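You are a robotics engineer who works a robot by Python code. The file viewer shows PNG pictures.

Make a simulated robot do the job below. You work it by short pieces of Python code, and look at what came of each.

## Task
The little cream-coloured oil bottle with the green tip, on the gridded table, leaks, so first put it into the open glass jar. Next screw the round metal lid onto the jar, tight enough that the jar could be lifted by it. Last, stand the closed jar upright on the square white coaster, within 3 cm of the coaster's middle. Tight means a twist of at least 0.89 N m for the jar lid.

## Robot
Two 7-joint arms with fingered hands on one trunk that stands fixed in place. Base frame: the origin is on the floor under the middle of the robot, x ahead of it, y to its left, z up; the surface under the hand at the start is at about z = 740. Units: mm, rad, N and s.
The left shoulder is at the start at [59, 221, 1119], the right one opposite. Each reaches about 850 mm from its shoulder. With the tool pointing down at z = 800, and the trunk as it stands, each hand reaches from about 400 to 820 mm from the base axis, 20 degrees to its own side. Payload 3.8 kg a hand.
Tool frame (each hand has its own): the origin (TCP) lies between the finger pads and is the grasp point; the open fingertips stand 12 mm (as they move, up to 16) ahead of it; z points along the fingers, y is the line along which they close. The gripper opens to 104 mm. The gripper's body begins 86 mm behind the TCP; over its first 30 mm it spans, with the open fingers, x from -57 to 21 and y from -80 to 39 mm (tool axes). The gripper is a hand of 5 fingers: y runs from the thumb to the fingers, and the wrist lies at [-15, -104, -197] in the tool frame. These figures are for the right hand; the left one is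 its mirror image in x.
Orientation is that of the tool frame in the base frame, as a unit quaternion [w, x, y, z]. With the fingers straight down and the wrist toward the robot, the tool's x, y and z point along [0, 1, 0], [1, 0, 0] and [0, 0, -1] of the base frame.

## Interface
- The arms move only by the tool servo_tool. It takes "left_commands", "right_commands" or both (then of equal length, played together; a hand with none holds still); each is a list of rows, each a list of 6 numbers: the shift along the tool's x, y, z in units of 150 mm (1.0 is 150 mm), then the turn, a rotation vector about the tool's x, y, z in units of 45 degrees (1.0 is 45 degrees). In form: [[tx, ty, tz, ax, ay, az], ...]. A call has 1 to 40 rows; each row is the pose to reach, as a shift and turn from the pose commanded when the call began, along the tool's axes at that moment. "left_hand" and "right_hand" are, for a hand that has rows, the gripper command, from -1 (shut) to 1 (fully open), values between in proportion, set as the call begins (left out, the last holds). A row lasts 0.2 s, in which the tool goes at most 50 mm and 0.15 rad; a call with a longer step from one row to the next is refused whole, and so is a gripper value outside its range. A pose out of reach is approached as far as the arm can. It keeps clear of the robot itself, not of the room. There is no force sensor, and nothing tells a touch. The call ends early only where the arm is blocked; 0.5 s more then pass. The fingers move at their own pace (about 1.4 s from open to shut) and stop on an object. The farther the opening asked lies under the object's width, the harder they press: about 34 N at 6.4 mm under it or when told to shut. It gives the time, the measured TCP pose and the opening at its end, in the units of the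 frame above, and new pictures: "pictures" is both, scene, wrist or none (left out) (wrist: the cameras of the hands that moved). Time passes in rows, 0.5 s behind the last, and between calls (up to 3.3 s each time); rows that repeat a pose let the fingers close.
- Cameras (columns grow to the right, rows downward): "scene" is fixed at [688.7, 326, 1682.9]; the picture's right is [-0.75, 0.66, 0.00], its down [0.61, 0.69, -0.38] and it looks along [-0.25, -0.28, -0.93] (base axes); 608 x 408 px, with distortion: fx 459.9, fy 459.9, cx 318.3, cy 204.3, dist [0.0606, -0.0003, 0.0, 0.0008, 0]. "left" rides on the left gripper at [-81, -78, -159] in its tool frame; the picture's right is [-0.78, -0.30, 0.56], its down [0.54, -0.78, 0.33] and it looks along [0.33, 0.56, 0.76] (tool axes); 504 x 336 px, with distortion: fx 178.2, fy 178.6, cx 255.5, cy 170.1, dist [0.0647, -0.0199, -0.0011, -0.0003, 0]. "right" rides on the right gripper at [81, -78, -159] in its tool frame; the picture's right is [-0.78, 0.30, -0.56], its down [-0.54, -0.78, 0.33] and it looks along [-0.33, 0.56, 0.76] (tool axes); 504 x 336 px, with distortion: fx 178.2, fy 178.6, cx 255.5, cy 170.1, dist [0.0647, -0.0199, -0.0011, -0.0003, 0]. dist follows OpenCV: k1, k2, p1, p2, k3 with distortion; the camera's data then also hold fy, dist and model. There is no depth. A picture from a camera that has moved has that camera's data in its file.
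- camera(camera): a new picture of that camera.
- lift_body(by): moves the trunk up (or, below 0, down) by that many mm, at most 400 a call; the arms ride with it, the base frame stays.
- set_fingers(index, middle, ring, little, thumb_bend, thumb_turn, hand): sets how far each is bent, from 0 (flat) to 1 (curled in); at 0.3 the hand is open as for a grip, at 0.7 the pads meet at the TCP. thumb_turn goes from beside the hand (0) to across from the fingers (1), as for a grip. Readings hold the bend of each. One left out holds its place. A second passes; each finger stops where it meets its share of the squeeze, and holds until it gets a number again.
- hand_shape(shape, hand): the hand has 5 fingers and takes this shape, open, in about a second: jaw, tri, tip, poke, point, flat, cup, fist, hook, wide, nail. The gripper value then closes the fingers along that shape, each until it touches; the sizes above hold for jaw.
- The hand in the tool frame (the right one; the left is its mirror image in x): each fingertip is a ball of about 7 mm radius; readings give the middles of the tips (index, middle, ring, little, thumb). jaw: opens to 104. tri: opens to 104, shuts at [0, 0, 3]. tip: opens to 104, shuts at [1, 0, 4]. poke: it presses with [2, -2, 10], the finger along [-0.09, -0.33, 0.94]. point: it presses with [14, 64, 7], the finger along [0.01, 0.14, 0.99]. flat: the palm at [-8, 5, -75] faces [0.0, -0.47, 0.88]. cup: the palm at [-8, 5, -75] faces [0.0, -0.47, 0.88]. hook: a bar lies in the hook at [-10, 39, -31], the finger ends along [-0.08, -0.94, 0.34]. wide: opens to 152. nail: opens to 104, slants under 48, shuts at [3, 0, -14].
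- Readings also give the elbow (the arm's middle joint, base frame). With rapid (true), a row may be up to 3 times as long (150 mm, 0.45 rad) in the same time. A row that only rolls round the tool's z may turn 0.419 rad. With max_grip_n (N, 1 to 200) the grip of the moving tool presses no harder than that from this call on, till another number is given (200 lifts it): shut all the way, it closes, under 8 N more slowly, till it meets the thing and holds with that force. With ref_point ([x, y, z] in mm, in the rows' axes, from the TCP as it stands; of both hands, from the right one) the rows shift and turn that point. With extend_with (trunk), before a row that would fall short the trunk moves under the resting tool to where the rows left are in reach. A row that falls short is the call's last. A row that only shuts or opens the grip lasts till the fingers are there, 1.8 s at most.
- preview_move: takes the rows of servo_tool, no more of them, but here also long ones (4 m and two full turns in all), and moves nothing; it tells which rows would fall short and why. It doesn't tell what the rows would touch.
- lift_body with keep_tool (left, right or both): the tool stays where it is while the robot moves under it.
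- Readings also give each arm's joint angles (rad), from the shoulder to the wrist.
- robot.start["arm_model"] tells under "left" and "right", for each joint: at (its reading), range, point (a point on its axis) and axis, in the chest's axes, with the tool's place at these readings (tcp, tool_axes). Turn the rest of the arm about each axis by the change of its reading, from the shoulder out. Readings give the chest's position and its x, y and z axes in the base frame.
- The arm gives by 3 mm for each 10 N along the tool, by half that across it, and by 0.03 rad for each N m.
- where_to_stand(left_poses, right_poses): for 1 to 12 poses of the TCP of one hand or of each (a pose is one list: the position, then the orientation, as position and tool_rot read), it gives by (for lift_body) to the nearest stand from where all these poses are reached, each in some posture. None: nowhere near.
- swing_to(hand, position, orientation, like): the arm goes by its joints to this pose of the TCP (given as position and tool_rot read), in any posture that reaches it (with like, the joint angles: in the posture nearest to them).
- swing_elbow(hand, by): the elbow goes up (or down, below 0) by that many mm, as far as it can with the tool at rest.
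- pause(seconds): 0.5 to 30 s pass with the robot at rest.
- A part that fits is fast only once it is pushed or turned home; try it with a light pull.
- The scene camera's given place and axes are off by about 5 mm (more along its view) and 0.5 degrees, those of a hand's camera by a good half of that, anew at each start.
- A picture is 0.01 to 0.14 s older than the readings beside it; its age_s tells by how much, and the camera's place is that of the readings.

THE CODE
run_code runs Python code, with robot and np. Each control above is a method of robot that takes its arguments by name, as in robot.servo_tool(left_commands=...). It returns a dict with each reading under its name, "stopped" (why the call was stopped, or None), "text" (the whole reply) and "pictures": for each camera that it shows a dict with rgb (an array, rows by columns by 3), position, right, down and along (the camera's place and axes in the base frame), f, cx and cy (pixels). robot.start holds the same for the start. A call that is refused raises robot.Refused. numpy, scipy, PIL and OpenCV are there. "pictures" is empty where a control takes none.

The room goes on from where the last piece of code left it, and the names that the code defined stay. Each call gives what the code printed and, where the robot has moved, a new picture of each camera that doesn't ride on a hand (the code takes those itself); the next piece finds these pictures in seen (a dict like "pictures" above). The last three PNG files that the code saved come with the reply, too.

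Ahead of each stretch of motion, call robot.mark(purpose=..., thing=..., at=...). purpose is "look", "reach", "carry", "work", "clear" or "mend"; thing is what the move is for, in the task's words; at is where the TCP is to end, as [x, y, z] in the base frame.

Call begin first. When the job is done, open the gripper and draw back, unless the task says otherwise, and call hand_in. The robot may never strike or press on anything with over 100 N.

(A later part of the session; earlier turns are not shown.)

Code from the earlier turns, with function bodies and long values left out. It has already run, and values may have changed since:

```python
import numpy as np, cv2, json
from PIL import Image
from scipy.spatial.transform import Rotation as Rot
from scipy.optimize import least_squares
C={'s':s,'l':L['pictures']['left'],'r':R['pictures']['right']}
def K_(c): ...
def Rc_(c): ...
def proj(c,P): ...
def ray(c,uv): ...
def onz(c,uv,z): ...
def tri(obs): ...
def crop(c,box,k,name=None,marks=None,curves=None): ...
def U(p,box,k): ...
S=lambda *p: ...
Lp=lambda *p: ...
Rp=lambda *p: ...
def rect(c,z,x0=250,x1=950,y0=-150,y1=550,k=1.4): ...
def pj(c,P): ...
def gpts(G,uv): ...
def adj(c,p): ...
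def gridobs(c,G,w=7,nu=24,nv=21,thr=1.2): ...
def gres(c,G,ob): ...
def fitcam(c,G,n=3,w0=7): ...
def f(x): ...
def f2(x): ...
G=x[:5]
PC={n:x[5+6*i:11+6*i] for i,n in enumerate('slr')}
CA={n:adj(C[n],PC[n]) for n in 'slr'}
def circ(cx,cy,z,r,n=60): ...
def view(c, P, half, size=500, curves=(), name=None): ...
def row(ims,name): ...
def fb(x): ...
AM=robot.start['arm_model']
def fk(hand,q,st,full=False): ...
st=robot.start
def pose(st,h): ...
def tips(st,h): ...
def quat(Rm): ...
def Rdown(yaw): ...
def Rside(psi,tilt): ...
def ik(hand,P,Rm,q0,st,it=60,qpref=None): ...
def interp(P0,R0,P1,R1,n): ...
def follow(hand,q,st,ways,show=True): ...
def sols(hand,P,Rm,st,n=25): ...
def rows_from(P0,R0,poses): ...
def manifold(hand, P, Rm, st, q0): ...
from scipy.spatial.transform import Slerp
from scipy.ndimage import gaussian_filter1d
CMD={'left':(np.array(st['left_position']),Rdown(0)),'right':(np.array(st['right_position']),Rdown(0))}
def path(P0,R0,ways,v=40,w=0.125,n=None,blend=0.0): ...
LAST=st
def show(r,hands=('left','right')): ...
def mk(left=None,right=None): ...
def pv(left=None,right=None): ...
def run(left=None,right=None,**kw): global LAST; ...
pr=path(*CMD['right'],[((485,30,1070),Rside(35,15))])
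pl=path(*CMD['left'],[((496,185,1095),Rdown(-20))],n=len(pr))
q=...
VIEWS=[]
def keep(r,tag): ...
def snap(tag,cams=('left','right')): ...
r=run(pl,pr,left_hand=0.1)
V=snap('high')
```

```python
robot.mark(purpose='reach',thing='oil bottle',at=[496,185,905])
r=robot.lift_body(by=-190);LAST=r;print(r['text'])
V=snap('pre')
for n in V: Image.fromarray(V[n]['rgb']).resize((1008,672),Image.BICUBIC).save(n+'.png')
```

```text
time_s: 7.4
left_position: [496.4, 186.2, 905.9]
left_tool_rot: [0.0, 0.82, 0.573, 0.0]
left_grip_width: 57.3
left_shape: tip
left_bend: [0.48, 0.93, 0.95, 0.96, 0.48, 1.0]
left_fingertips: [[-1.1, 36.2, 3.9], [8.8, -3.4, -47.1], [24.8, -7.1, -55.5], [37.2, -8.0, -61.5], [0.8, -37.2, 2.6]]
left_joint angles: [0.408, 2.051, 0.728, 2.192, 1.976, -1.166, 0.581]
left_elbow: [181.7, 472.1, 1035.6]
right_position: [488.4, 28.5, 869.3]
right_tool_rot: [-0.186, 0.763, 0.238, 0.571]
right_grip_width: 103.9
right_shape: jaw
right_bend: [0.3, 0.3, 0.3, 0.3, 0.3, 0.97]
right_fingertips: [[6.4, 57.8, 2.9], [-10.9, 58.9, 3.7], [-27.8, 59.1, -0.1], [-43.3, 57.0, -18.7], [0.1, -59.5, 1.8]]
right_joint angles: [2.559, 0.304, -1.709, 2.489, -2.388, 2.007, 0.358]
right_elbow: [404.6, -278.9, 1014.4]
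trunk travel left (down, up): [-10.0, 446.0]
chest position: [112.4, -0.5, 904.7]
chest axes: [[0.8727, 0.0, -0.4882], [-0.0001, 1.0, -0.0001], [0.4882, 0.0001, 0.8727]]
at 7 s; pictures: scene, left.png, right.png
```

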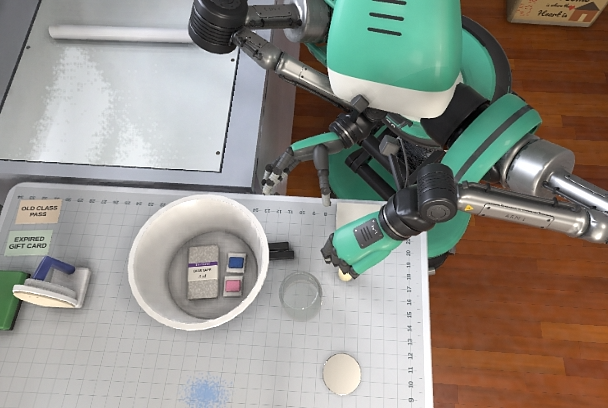

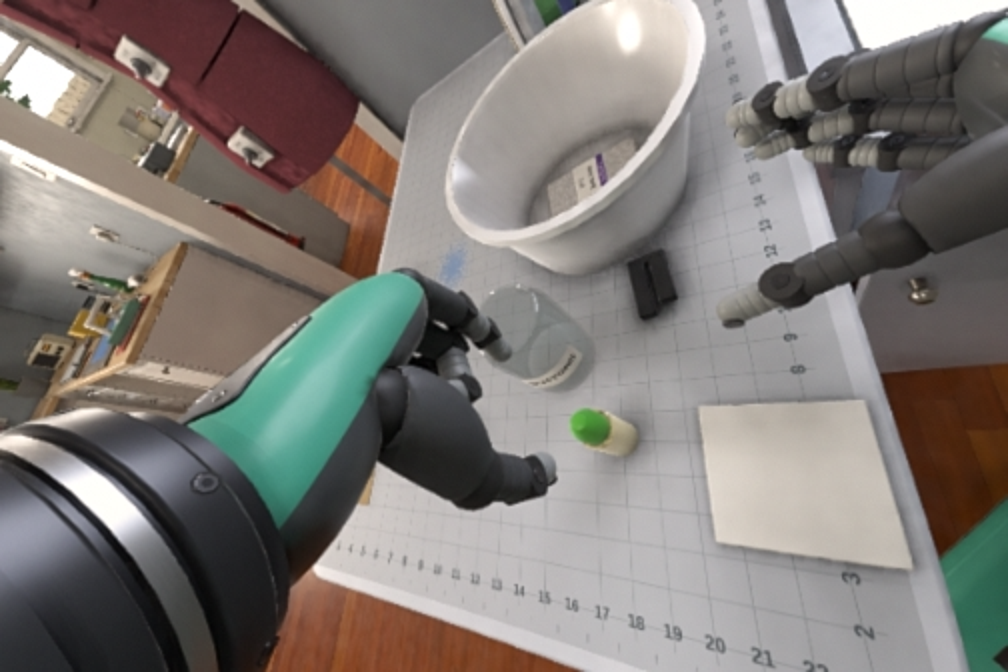

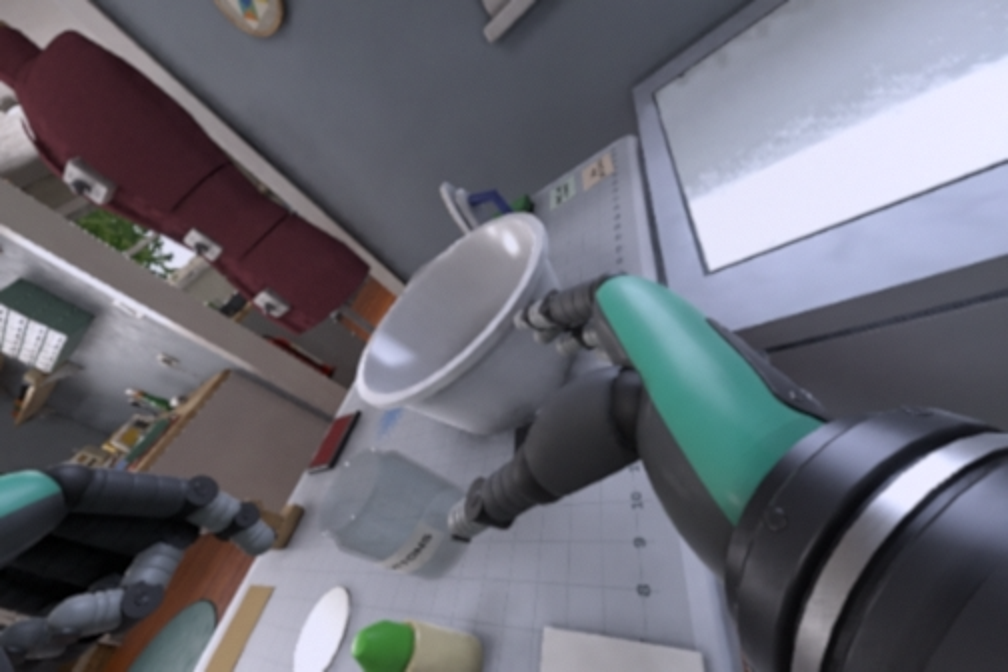

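```python
def sync(r,hands=('left','right')):
    for h in hands: CMD[h]=pose(r,h)
sync(LAST)
HE={'left':PC['l'].copy(),'right':PC['r'].copy()}
def calib(use=None,verbose=True):
    global G
    vs=[v for v in VIEWS if v['cam'] in HE and not v.get('skip')]
    for v in vs:
        if 'ob' not in v:
            try:
                p,ob,m,k=fitcam(adj(v['c'],HE[v['cam']]),G,w0=6);v['ob']=ob
                if verbose:print(v['tag'],v['cam'],p,len(ob),round(m,2),k)
            except Exception as e:
                v['ob']=np.zeros((0,5));print('nofit',v['tag'],v['cam'])
    vs=[v for v in vs if len(v['ob'])>12]
    def ff(x):
        Gx=x[:5];he={'left':x[5:11],'right':x[11:17]};r=[[(Gx[3]-25.4)/0.05,(Gx[4]-740)/3]]
        for h in he:r+=[he[h][:3]/np.array([2,2,3]),he[h][3:]/0.004]
        for i,v in enumerate(vs):
            p=x[17+6*i:23+6*i]
            r+=[gres(adj(v['c'],he[v['cam']]+p),Gx,v['ob'])/0.3,p[:3]/0.4,p[3:]/0.002]
        return np.concatenate(r)
    x0=np.r_[G,HE['left'],HE['right'],np.concatenate([v.get('p',np.zeros(6)) for v in vs])]
    x=least_squares(ff,x0,x_scale='jac',loss='soft_l1',max_nfev=15).x
    G=x[:5];HE['left']=x[5:11];HE['right']=x[11:17]
    for i,v in enumerate(vs):v['p']=x[17+6*i:23+6*i]
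    for v in VIEWS:
        if v['cam'] in HE: v['ca']=adj(v['c'],HE[v['cam']]+v.get('p',np.zeros(6)))
    if verbose:
        print('G',G);print(HE)
        for v in vs:print(v['tag'],v['cam'],v['p'],round(np.std(gres(v['ca'],G,v['ob'])),2))
def VW(tag,cam): return [v for v in VIEWS if v['tag']==tag and v['cam']==cam][-1]['ca']
calib()
p,ob,m,k=fitcam(CA['s'],G);CA['s']=adj(CA['s'],p);SC=CA['s']
vv=[VW('pre','left'),VW('pre','right'),VW('high','left')]
row([view(c,(496,185,780),55,curves=[circ(496,185,741,16,16),circ(496,185,800,16,16),[(496,185,825)]]) for c in vv],'a.png')
row([view(c,(599,166,790),80,curves=[circ(599,166,741,41,30),circ(599,166,841,35,30)]) for c in vv],'b.png')
row([view(c,(632,319,745),55,curves=[circ(632,319,741,36,24),circ(632,319,749,36,24)]) for c in (VW('pre','right'),VW('high','right'))]+[view(VW('pre','left'),(570,55,745),60)],'c.png')
```

```text
start left [-0.09  -0.449 -0.02  -0.001  0.     0.   ] 343 0.11 346
start right [-0.574  0.132 -0.403  0.     0.001 -0.   ] 245 0.16 251
high left [ 0.42   1.095 -0.868  0.    -0.002 -0.002] 243 0.13 244
high right [-14.854   6.531  -2.278   0.008   0.014  -0.021] 72 0.15 75
pre left [-0.822  0.174 -0.869 -0.    -0.001 -0.001] 214 0.11 218
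pre right [-3.293  1.573 -0.302 -0.     0.    -0.004] 82 0.15 88
G [313.004 183.037   0.785  25.444 739.271]
{'left': array([ 1.349,  1.131,  1.339, -0.004, -0.   ,  0.002]), 'right': array([ 1.   ,  1.568, -0.291,  0.003, -0.   , -0.001])}
start left [ 0.095  0.043  0.157 -0.     0.     0.001] 0.18
start right [0.108 0.002 0.045 0.001 0.001 0.001] 0.22
high left [ 0.111  0.068 -0.084 -0.001  0.    -0.001] 0.2
high right [-0.206  0.215  0.155  0.     0.     0.   ] 0.35
pre left [-0.168 -0.071 -0.043  0.    -0.001  0.   ] 0.19
pre right [ 0.12  -0.151 -0.222 -0.    -0.001 -0.002] 0.27
at 7 s; pictures: a.png, b.png, c.png
```

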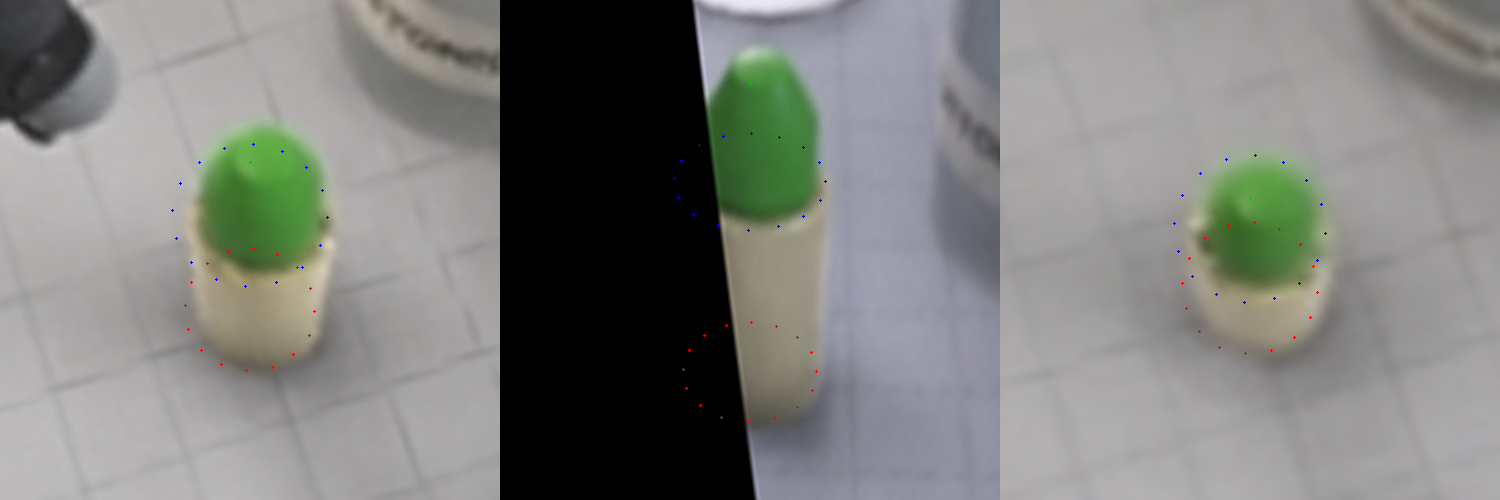

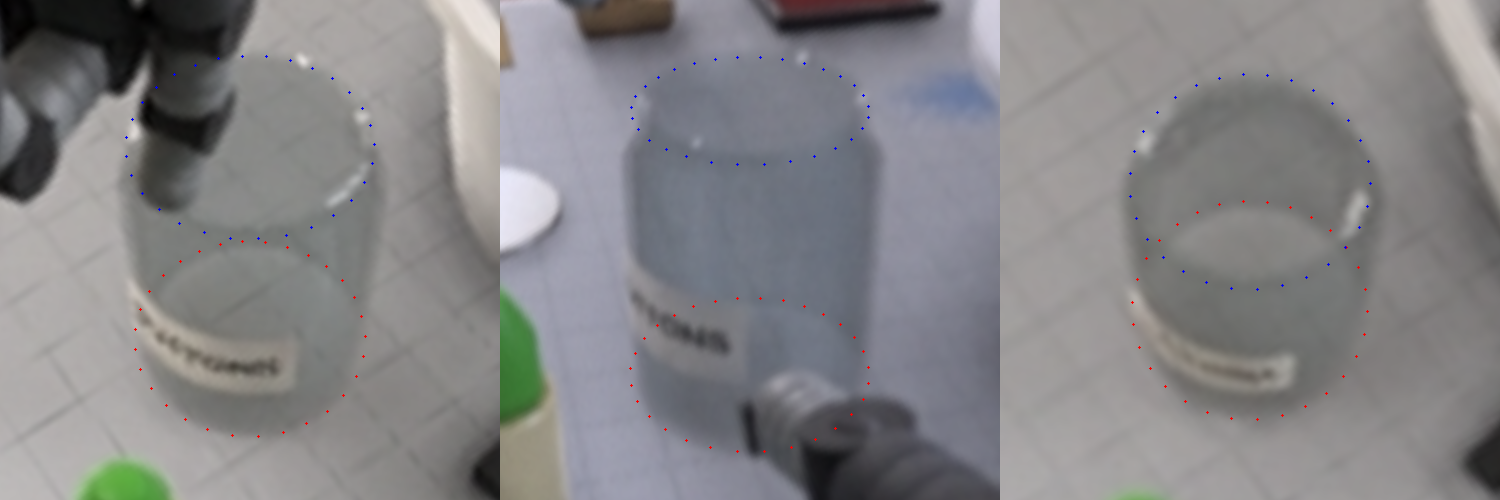

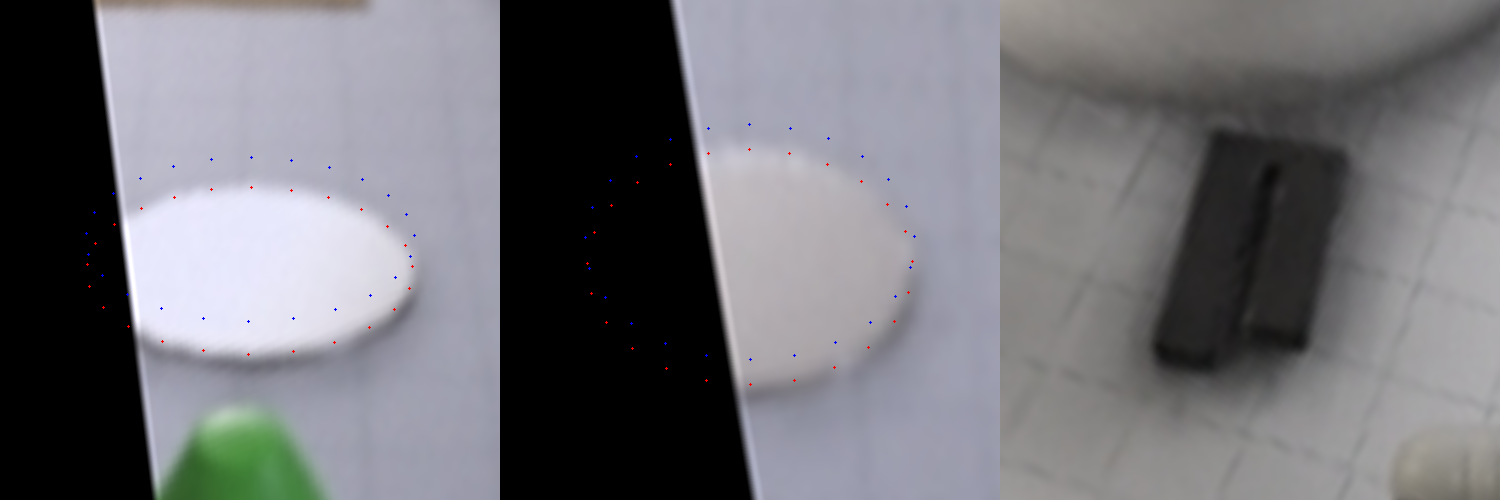

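```python
def sil(c,x,y,prof,step=2):
    # silhouette points of a body of revolution (vertical axis)
    out=[];a=np.arctan2(c['position'][1]-y,c['position'][0]-x);D=np.hypot(c['position'][0]-x,c['position'][1]-y)
    for (z0,r0),(z1,r1) in zip(prof[:-1],prof[1:]):
        if z1==z0: continue
        k=(r1-r0)/(z1-z0)
        for z in np.arange(z0,z1+.01,step):
            r=r0+k*(z-z0);cs=(r+k*(c['position'][2]-z))/D
            if abs(cs)<1:
                for sg in(1,-1):
                    t=a+sg*np.arccos(cs);out.append((x+r*np.cos(t),y+r*np.sin(t),z))
    return np.array(out)
bx,by=497.0,182.0
prof=[(740,14.5),(799,14.5),(799,12),(816,12),(830,5)]
vv=[VW('pre','left'),VW('pre','right'),SC]
row([view(c,(bx,by,785),52,size=560,curves=[sil(c,bx,by,prof),circ(bx,by,740,14.5,20),circ(bx,by,799,12,20),circ(bx,by,830,5,10)]) for c in vv],'a.png')
jx,jy=599,165
jp=[(740,40),(826,40),(832,34),(841,34)]
row([view(c,(jx,jy,800),70,size=560,curves=[sil(c,jx,jy,jp,4),circ(jx,jy,740,40,30),circ(jx,jy,841,34,30)]) for c in vv],'b.png')
def enh(a,lo=2,hi=98):
    g=a.astype(float);l,h=np.percentile(g,[lo,hi]);return np.clip((g-l)/(h-l)*255,0,255).astype(np.uint8)
row([enh(view(c,(jx,jy,830),48,size=560),10,99) for c in (VW('pre','left'),VW('pre','right'),VW('high','right'))],'c.png')
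```

```text
at 7 s; pictures: a.png, b.png, c.png
```

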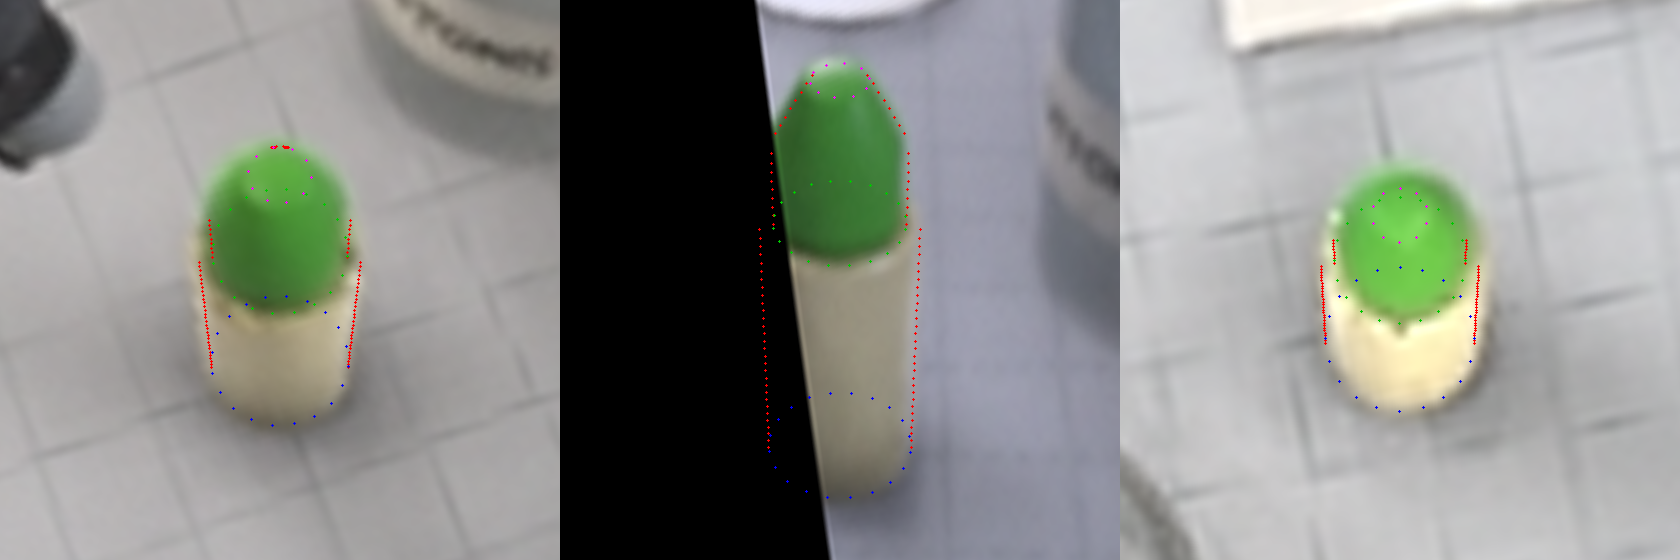

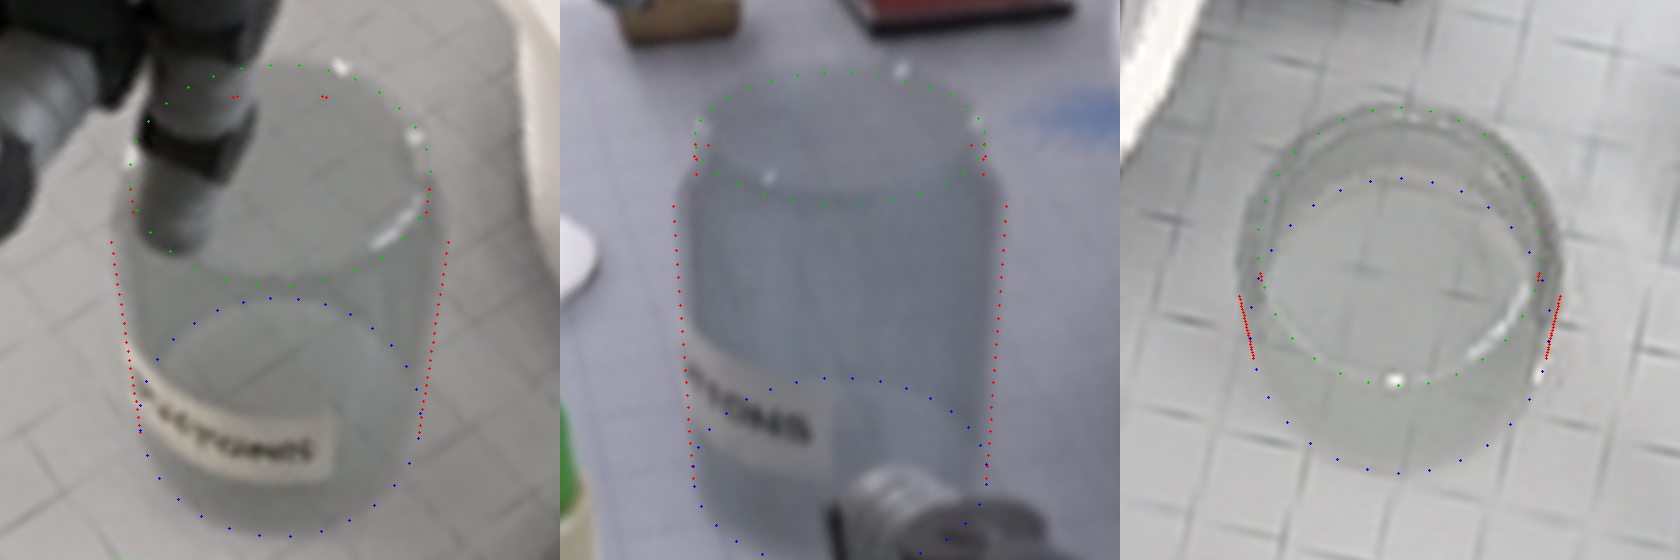

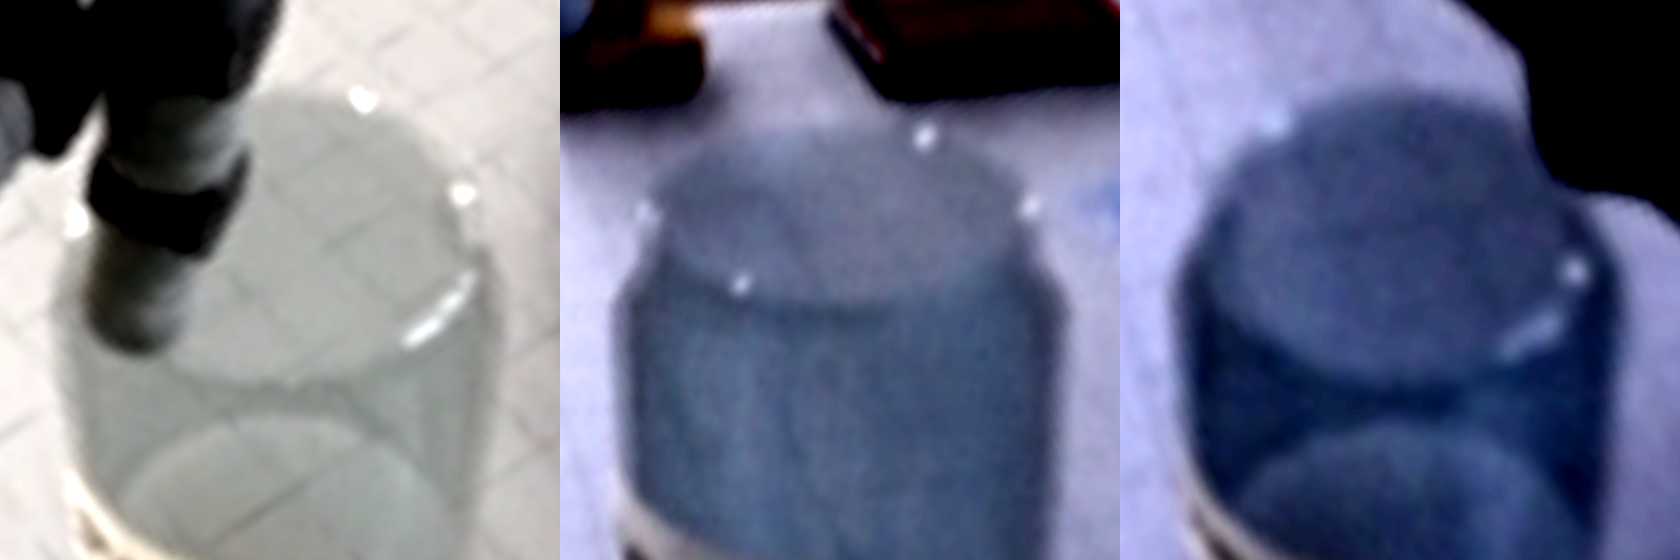

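```python
def toolplane(c,P,Rm,x0=0,y=(-80,80),z=(-100,25),k=5,name=None,marks=()):
    ys=np.arange(y[0],y[1],1/k);zs=np.arange(z[0],z[1],1/k);Y,Z=np.meshgrid(ys,zs)
    Q=np.c_[np.full(Y.size,x0),Y.ravel(),Z.ravel()]@Rm.T+P
    uv=pj(c,Q).astype(np.float32)
    a=cv2.remap(c['rgb'],uv[:,0].reshape(Y.shape),uv[:,1].reshape(Y.shape),cv2.INTER_CUBIC)
    a=(255*(a/255.)**0.6).astype(np.uint8)
    for v in range(-200,200,10):
        for w in range(-200,200,10):
            cv2.circle(a,(int((v-y[0])*k),int((w-z[0])*k)),2 if v==0 or w==0 else 1,(255,255,0),-1)
    for m in marks: cv2.circle(a,(int((m[1]-y[0])*k),int((m[2]-z[0])*k)),7*k,(255,0,0),1)
    if name:Image.fromarray(a).save(name)
    return a
PL,RL=pose(LAST,'left');PR,RR=pose(LAST,'right')
ft=LAST['left_fingertips']
row([toolplane(VW('pre','right'),PL,RL,-1,marks=[ft[0],ft[4]]),toolplane(VW('pre','left'),PL,RL,-1,marks=[ft[0],ft[4]])],'a.png')
ft=LAST['right_fingertips']
toolplane(VW('pre','left'),PR,RR,0,y=(-80,90),marks=[ft[0],ft[4]],name='b.png');
print((VW('pre','right')['position']-PL)@RL,(VW('pre','left')['position']-PR)@RR)
```

```text
[-213.56   -92.167  -85.869] [ 181.035 -144.912  -68.229]
at 7 s; pictures: a.png, b.png
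```

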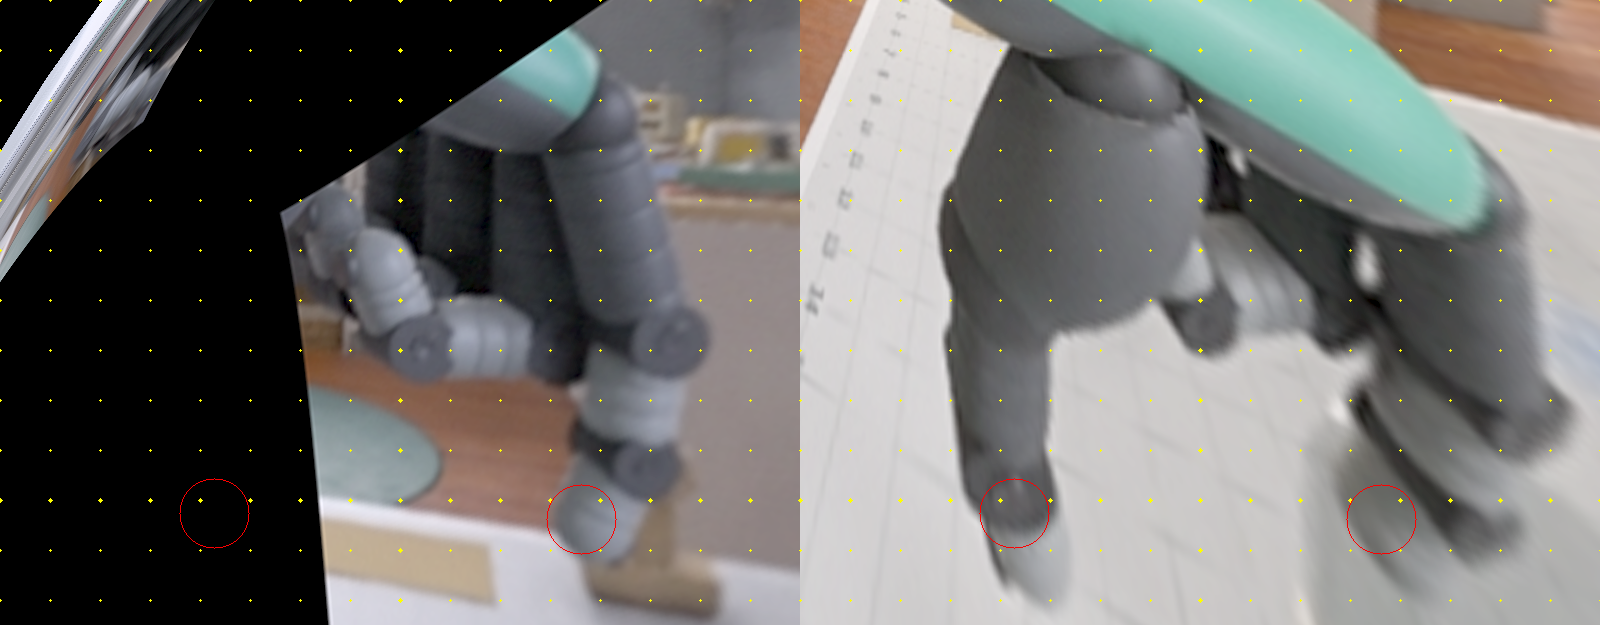

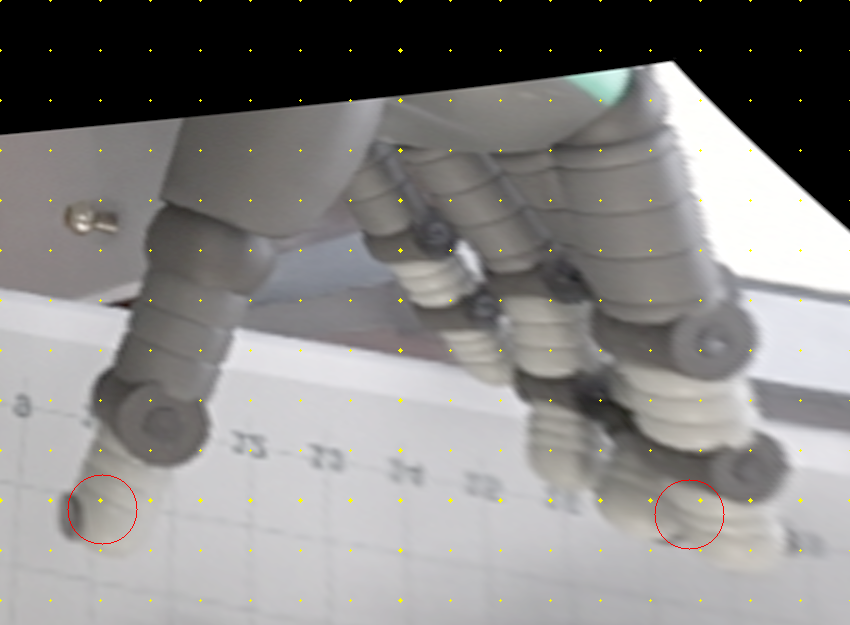

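```python
robot.mark(purpose='reach',thing='oil bottle',at=[497,182,817])
p=path(*CMD['left'],[((497.2,182.0,817),Rdown(-20))],v=30)
r=run(p,left_hand=-0.12)
V=snap('atbottle')
calib(verbose=False)
P,Rm=pose(LAST,'left');print(tips(LAST,'left')[[0,4]])
row([view(VW('atbottle',n),(bx,by,810),50,size=560,curves=[sil(VW('atbottle',n),bx,by,prof),tips(LAST,'left')[[0,4]]]) for n in('left','right')],'a.png')
```

```text
t 8.8 stopped None
left P [500.1 180.8 814.6] dP [ 2.9 -1.2 -2.4] dR [ 0.001  0.003 -0.002] w 45.6 q [0.342, 1.976, 0.572, 2.372, 1.716, -1.016, 0.716] bend [0.52, 0.93, 0.95, 0.96, 0.53, 1.0]
[[528.646 170.666 811.016]
 [471.851 190.928 811.384]]
at 9 s; pictures: scene, a.png
```

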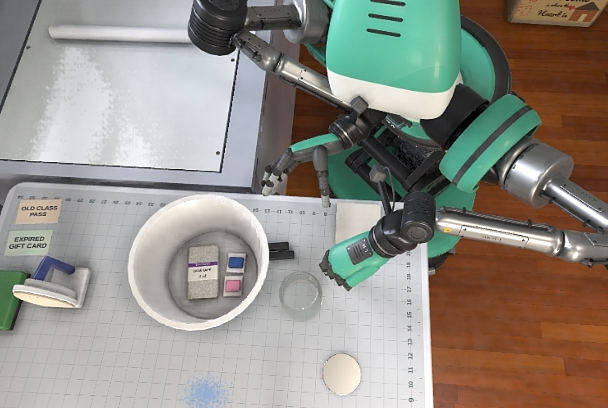

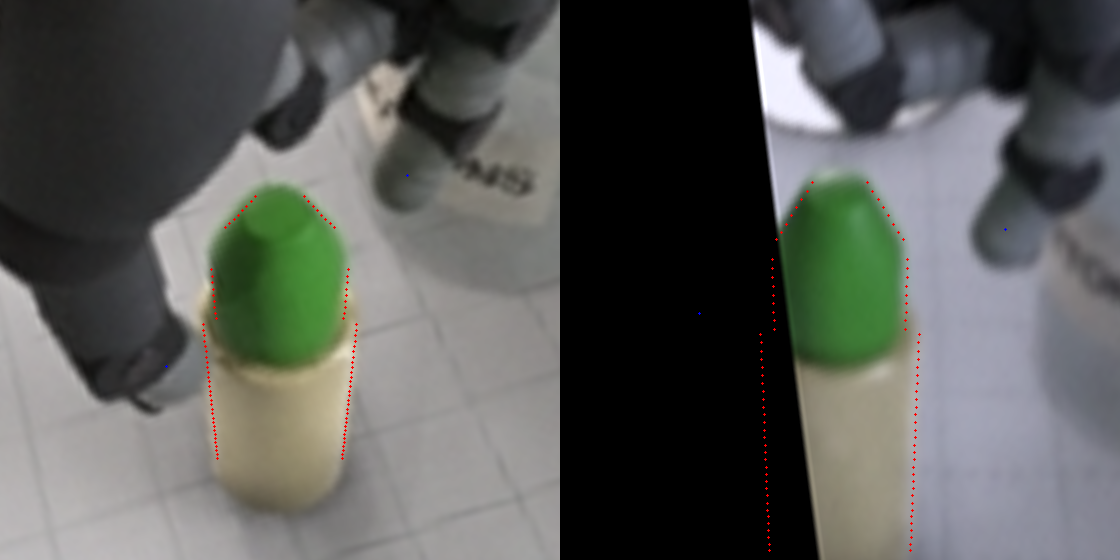

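```python
sync(LAST,['left'])
T=(np.array([497.0,182.0,816.3]),Rdown(-20))
r=run([T]*6,left_hand=-1,max_grip_n=8)
print(r['left_fingertips'])
V=snap('gripbottle')
for v in VIEWS[-2:]: v['skip']=True
calib(verbose=False)
row([view(VW('gripbottle',n),(bx,by,810),50,size=560,curves=[sil(VW('gripbottle',n),bx,by,prof),tips(LAST,'left')[[0,4]]]) for n in('left','right')],'a.png')
```

```text
t 10.5 stopped None
left P [496.1 183.  817.6] dP [-0.9  1.   1.3] dR [-0.001  0.002  0.008] w 16.2 q [0.356, 1.965, 0.569, 2.381, 1.714, -1.031, 0.724] bend [0.62, 0.93, 0.95, 0.96, 0.64, 1.0]
[[-1.6, 15.6, 3.5], [8.8, -3.4, -47.1], [25.4, -7.4, -56.2], [36.6, -8.0, -62.5], [0.3, -17.0, 3.1]]
at 11 s; pictures: scene, a.png
```

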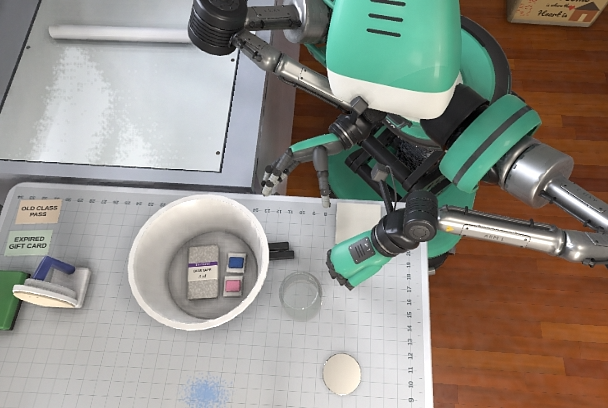

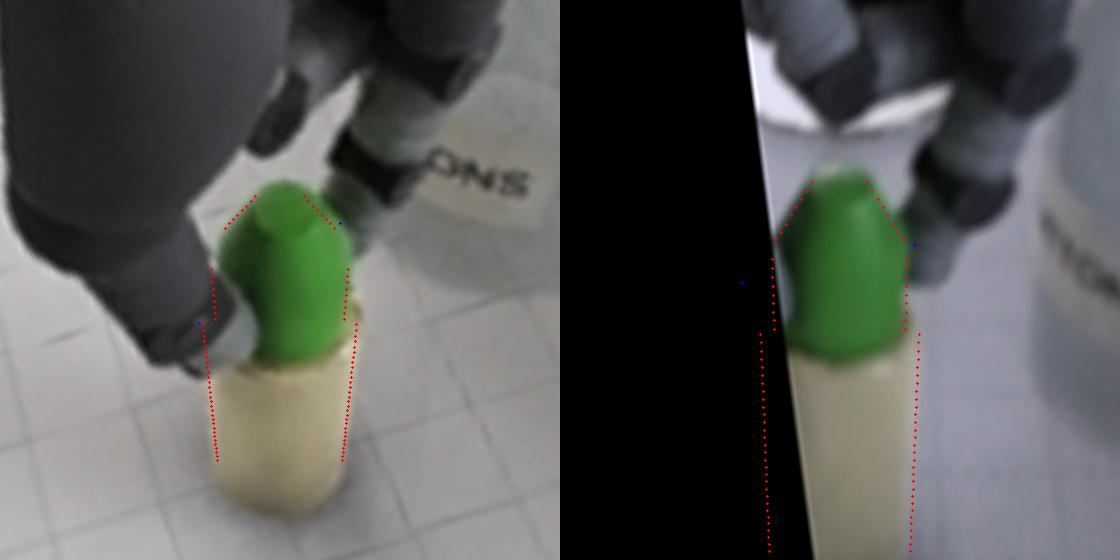

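```python
robot.mark(purpose='carry',thing='oil bottle',at=[599,165,838])
p=path(*CMD['left'],[((497,182,836),Rdown(-20))],v=12)
r=run(p);print(r['left_fingertips'])
V=snap('lift1')
for v in VIEWS[-2:]: v['skip']=True;v['ca']=adj(v['c'],HE[v['cam']])
dz=LAST['left_position'][2]-817.6
pf=[(z+dz,r_) for z,r_ in prof]
row([view(VW('lift1',n),(bx,by,810),60,size=560,curves=[sil(VW('lift1',n),bx,by,pf),tips(LAST,'left')[[0,4]],circ(bx,by,740+dz,14.5,20)]) for n in('left','right')],'a.png')
```

```text
t 11.9 stopped None
left P [494.9 183.4 834.5] dP [-2.1  1.4 -1.5] dR [-0.001  0.002  0.008] w 17.7 q [0.38, 1.981, 0.606, 2.353, 1.78, -1.063, 0.7] bend [0.64, 1.0, 1.0, 1.0, 0.63, 1.0]
[[-1.6, 14.9, 4.1], [7.8, -3.2, -57.7], [24.8, -5.8, -65.4], [36.4, -6.8, -69.4], [0.2, -14.8, 3.0]]
at 12 s; pictures: scene, a.png
```

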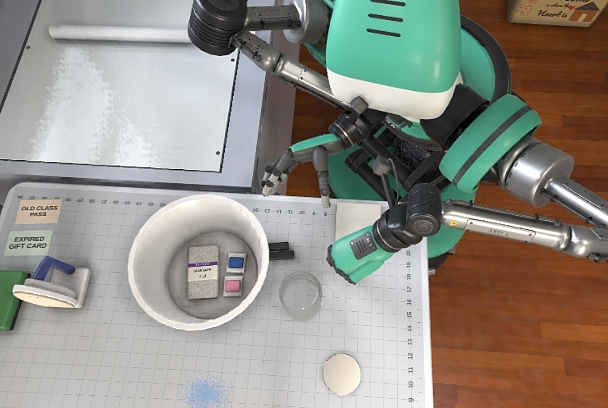

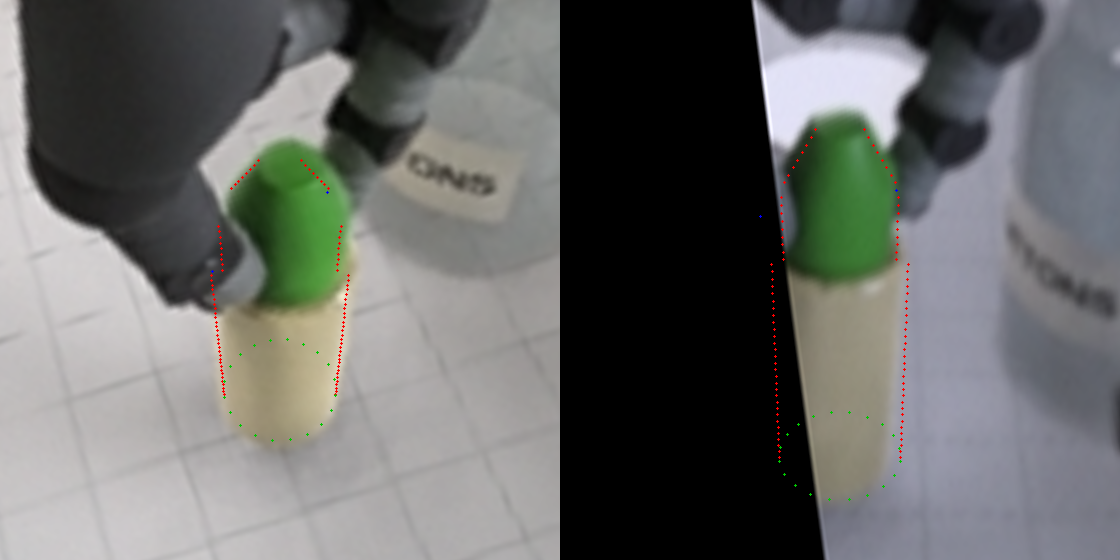

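```python
def vpx(c,P,half,size,uv):
    P=np.array(P,float);d=P-c['position'];D=np.linalg.norm(d);d/=D
    r=np.cross(d,[0,0,1.]);r/=np.linalg.norm(r);dn=np.cross(d,r)
    a=np.array(uv,float)/(size-1)*2*half-half
    return pj(c,P+a[0]*r+a[1]*dn)[0]
cl,cr=VW('lift1','left'),VW('lift1','right');P,Rm=pose(LAST,'left')
X,e=tri([(cl,vpx(cl,(bx,by,810),60,560,(289,168))),(cr,vpx(cr,(bx,by,810),60,560,(840-560,123)))]);print(X,e,(X-P)@Rm)
for tag,a,b in(('atbottle',(279,215),(838-560,186)),('gripbottle',(287,208),(841-560,181))):
    c1,c2=VW(tag,'left'),VW(tag,'right');X,e=tri([(c1,vpx(c1,(bx,by,810),50,560,a)),(c2,vpx(c2,(bx,by,810),50,560,b))]);print(tag,X,e)
ims=[]
for tag in('atbottle','gripbottle','lift1'):
    c=VW(tag,'left');ims.append(crop(c,(230,170,310,250),7,marks=pj(c,tips([v for v in VIEWS if v['tag']==tag][0]['st'],'left')[[0,4]])))
row(ims,'a.png')
```

```text
[495.246 179.586 851.278] [array([0.2, 0.4]), array([-0. , -0.5])] [ -3.506   1.582 -16.774]
atbottle [495.537 181.166 831.339] [array([-0.1, -0.2]), array([0. , 0.3])]
gripbottle [495.54  180.036 833.164] [array([0. , 0.1]), array([-0. , -0.1])]
at 12 s; pictures: a.png
```

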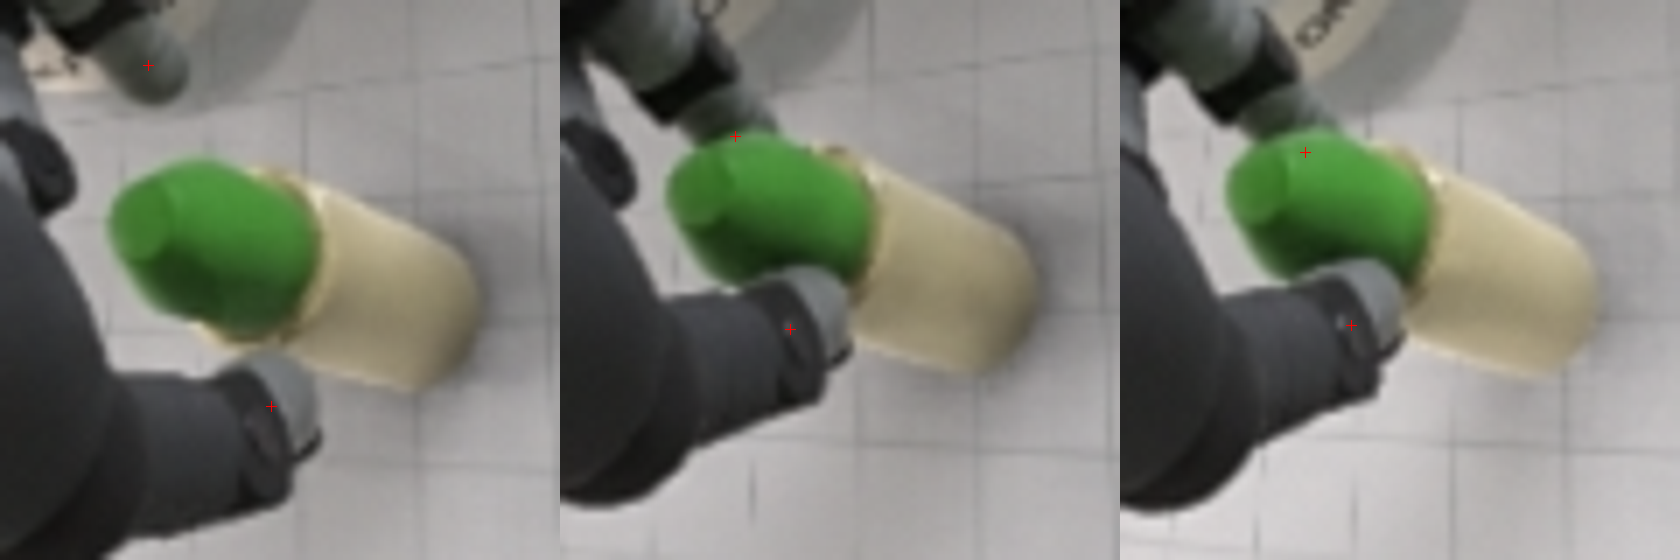

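```python
Rb=Rdown(-20);J=np.array([598.5,164.8,0])-Rb@np.array([-1.2,1,0])
p=path(*CMD['left'],[((497,182,945),Rb),((J[0],J[1],945),Rb),((J[0],J[1],860),Rb)],v=28,blend=0.45)
print(np.array([q[0] for q in p]).round())
r=run(p);print(r['left_fingertips'])
V=snap('injar');calib(verbose=False)
jp=[(740,40),(828,40),(834,34),(843.5,34)]
row([view(c,(jx,jy,830),65,size=560,curves=[sil(c,jx,jy,jp,4),circ(jx,jy,843.5,34,30),tips(LAST,'left')[[0,4]]]) for c in (VW('injar','left'),VW('injar','right'))],'a.png')
```

```text
[[497. 182. 842.]
 [497. 182. 859.]
 [497. 182. 886.]
 [497. 182. 914.]
 [501. 181. 938.]
 [522. 178. 945.]
 [549. 174. 945.]
 [577. 170. 945.]
 [596. 167. 936.]
 [598. 166. 910.]
 [598. 166. 883.]
 [598. 166. 866.]
 [598. 166. 860.]]
t 15.7 stopped None
left P [597.5 167.6 862.6] dP [-0.5  1.3  2.6] dR [-0.001 -0.003  0.005] w 15.9 q [0.117, 2.306, 0.707, 1.955, 1.941, -0.899, 0.534] bend [0.64, 1.0, 1.0, 1.0, 0.65, 1.0]
[[-1.6, 14.9, 4.1], [7.8, -1.8, -58.2], [25.0, -4.0, -64.8], [37.0, -5.1, -70.2], [0.2, -14.8, 3.0]]
at 16 s; pictures: scene, a.png
```

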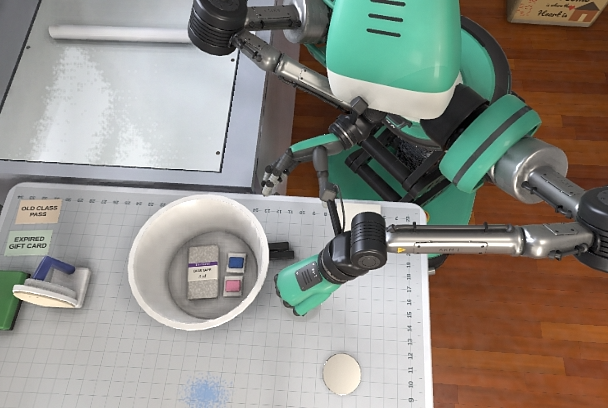

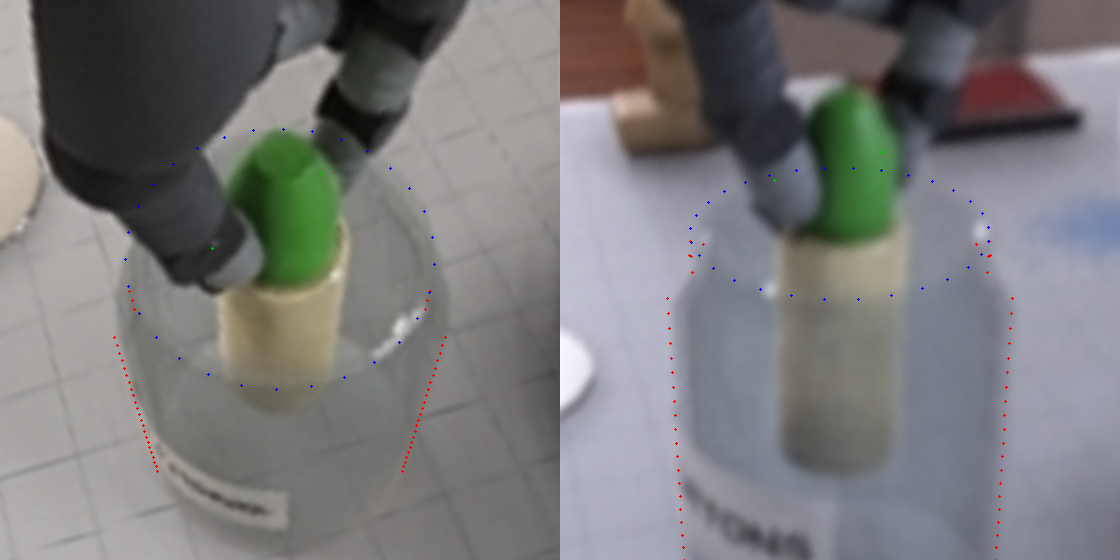

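```python
PL,RL=pose(LAST,'left');ft=LAST['left_fingertips']
toolplane(VW('injar','right'),PL,RL,-1,y=(-70,70),z=(-70,40),k=7,marks=[ft[0],ft[4]],name='a.png')
print((VW('injar','right')['position']-PL)@RL, (np.array([599,165,843.5])-PL)@RL)
lid=(631.5,317.5)
row([view(VW('injar',n),(*lid,742),50,size=600,curves=[circ(*lid,739.3,36.5,24),circ(*lid,743.5,36.5,24)]) for n in('left','right')],'b.png')
```

```text
[-228.382 -192.956 -127.258] [-1.952  2.235 19.105]
at 16 s; pictures: a.png, b.png
```

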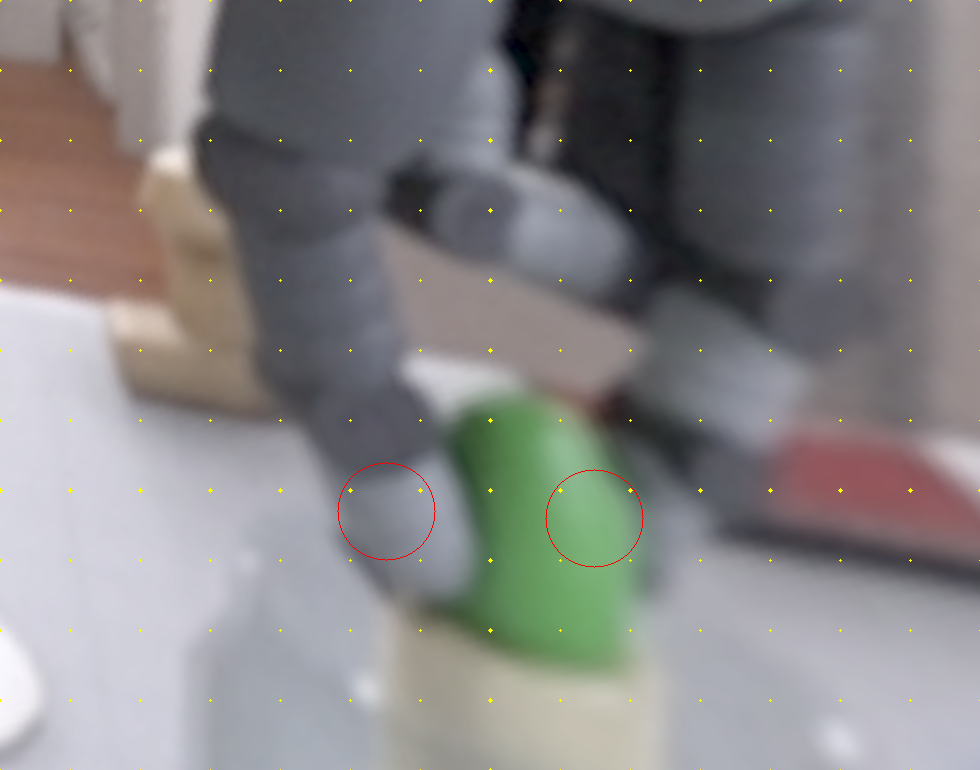

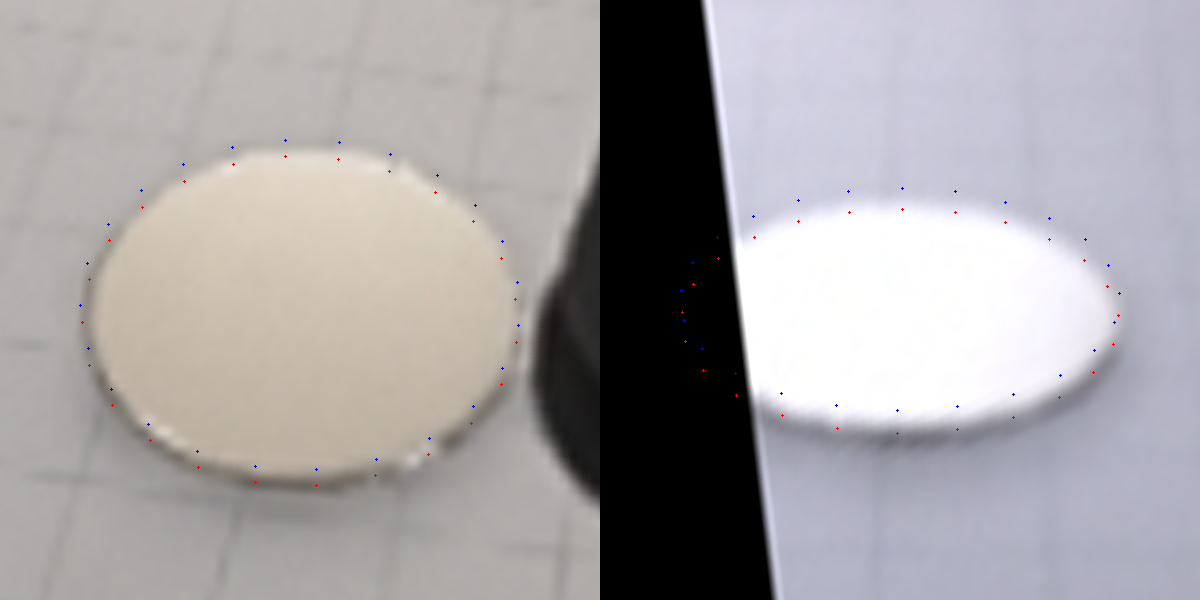

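```python
off=np.array(LAST['left_position'])-CMD['left'][0]
J=np.array([599,165,0])-Rb@np.array([-1.0,4,0])-off*[.7,.7,0]
robot.mark(purpose='carry',thing='oil bottle',at=[float(J[0]),float(J[1]),836])
p=path(*CMD['left'],[((J[0],J[1],834.0),Rb)],v=10)
r=run(p)
robot.mark(purpose='clear',thing='oil bottle',at=[float(J[0]),float(J[1]),836])
r=run([p[-1]]*3,left_hand=-0.52);print(r['left_fingertips'])
V=snap('released')
for v in VIEWS[-2:]: v['skip']=True;v['ca']=adj(v['c'],HE[v['cam']])
row([view(c,(jx,jy,805),75,size=600,curves=[sil(c,jx,jy,jp,4),circ(jx,jy,843.5,34,30),tips(LAST,'left')[[0,4]]]) for c in (VW('released','left'),VW('released','right'))],'a.png')
```

```text
t 16.9 stopped None
left P [595.4 169.3 837.3] dP [-0.5  2.9  3.3] dR [-0.001 -0.003  0.005] w 15.3 q [0.105, 2.293, 0.667, 2.009, 1.878, -0.845, 0.581] bend [0.64, 1.0, 1.0, 1.0, 0.65, 1.0]
t 18.9 stopped None
left P [594.6 167.9 840.5] dP [-1.3  1.5  6.5] dR [-0.001 -0.013  0.004] w 25.3 q [0.108, 2.292, 0.67, 2.005, 1.878, -0.845, 0.579] bend [0.61, 1.0, 1.0, 1.0, 0.61, 1.0]
[[-0.3, 18.8, 4.4], [7.8, -1.8, -58.2], [25.0, -4.0, -64.8], [37.0, -5.1, -70.2], [0.7, -18.1, 1.8]]
at 19 s; pictures: scene, a.png
```

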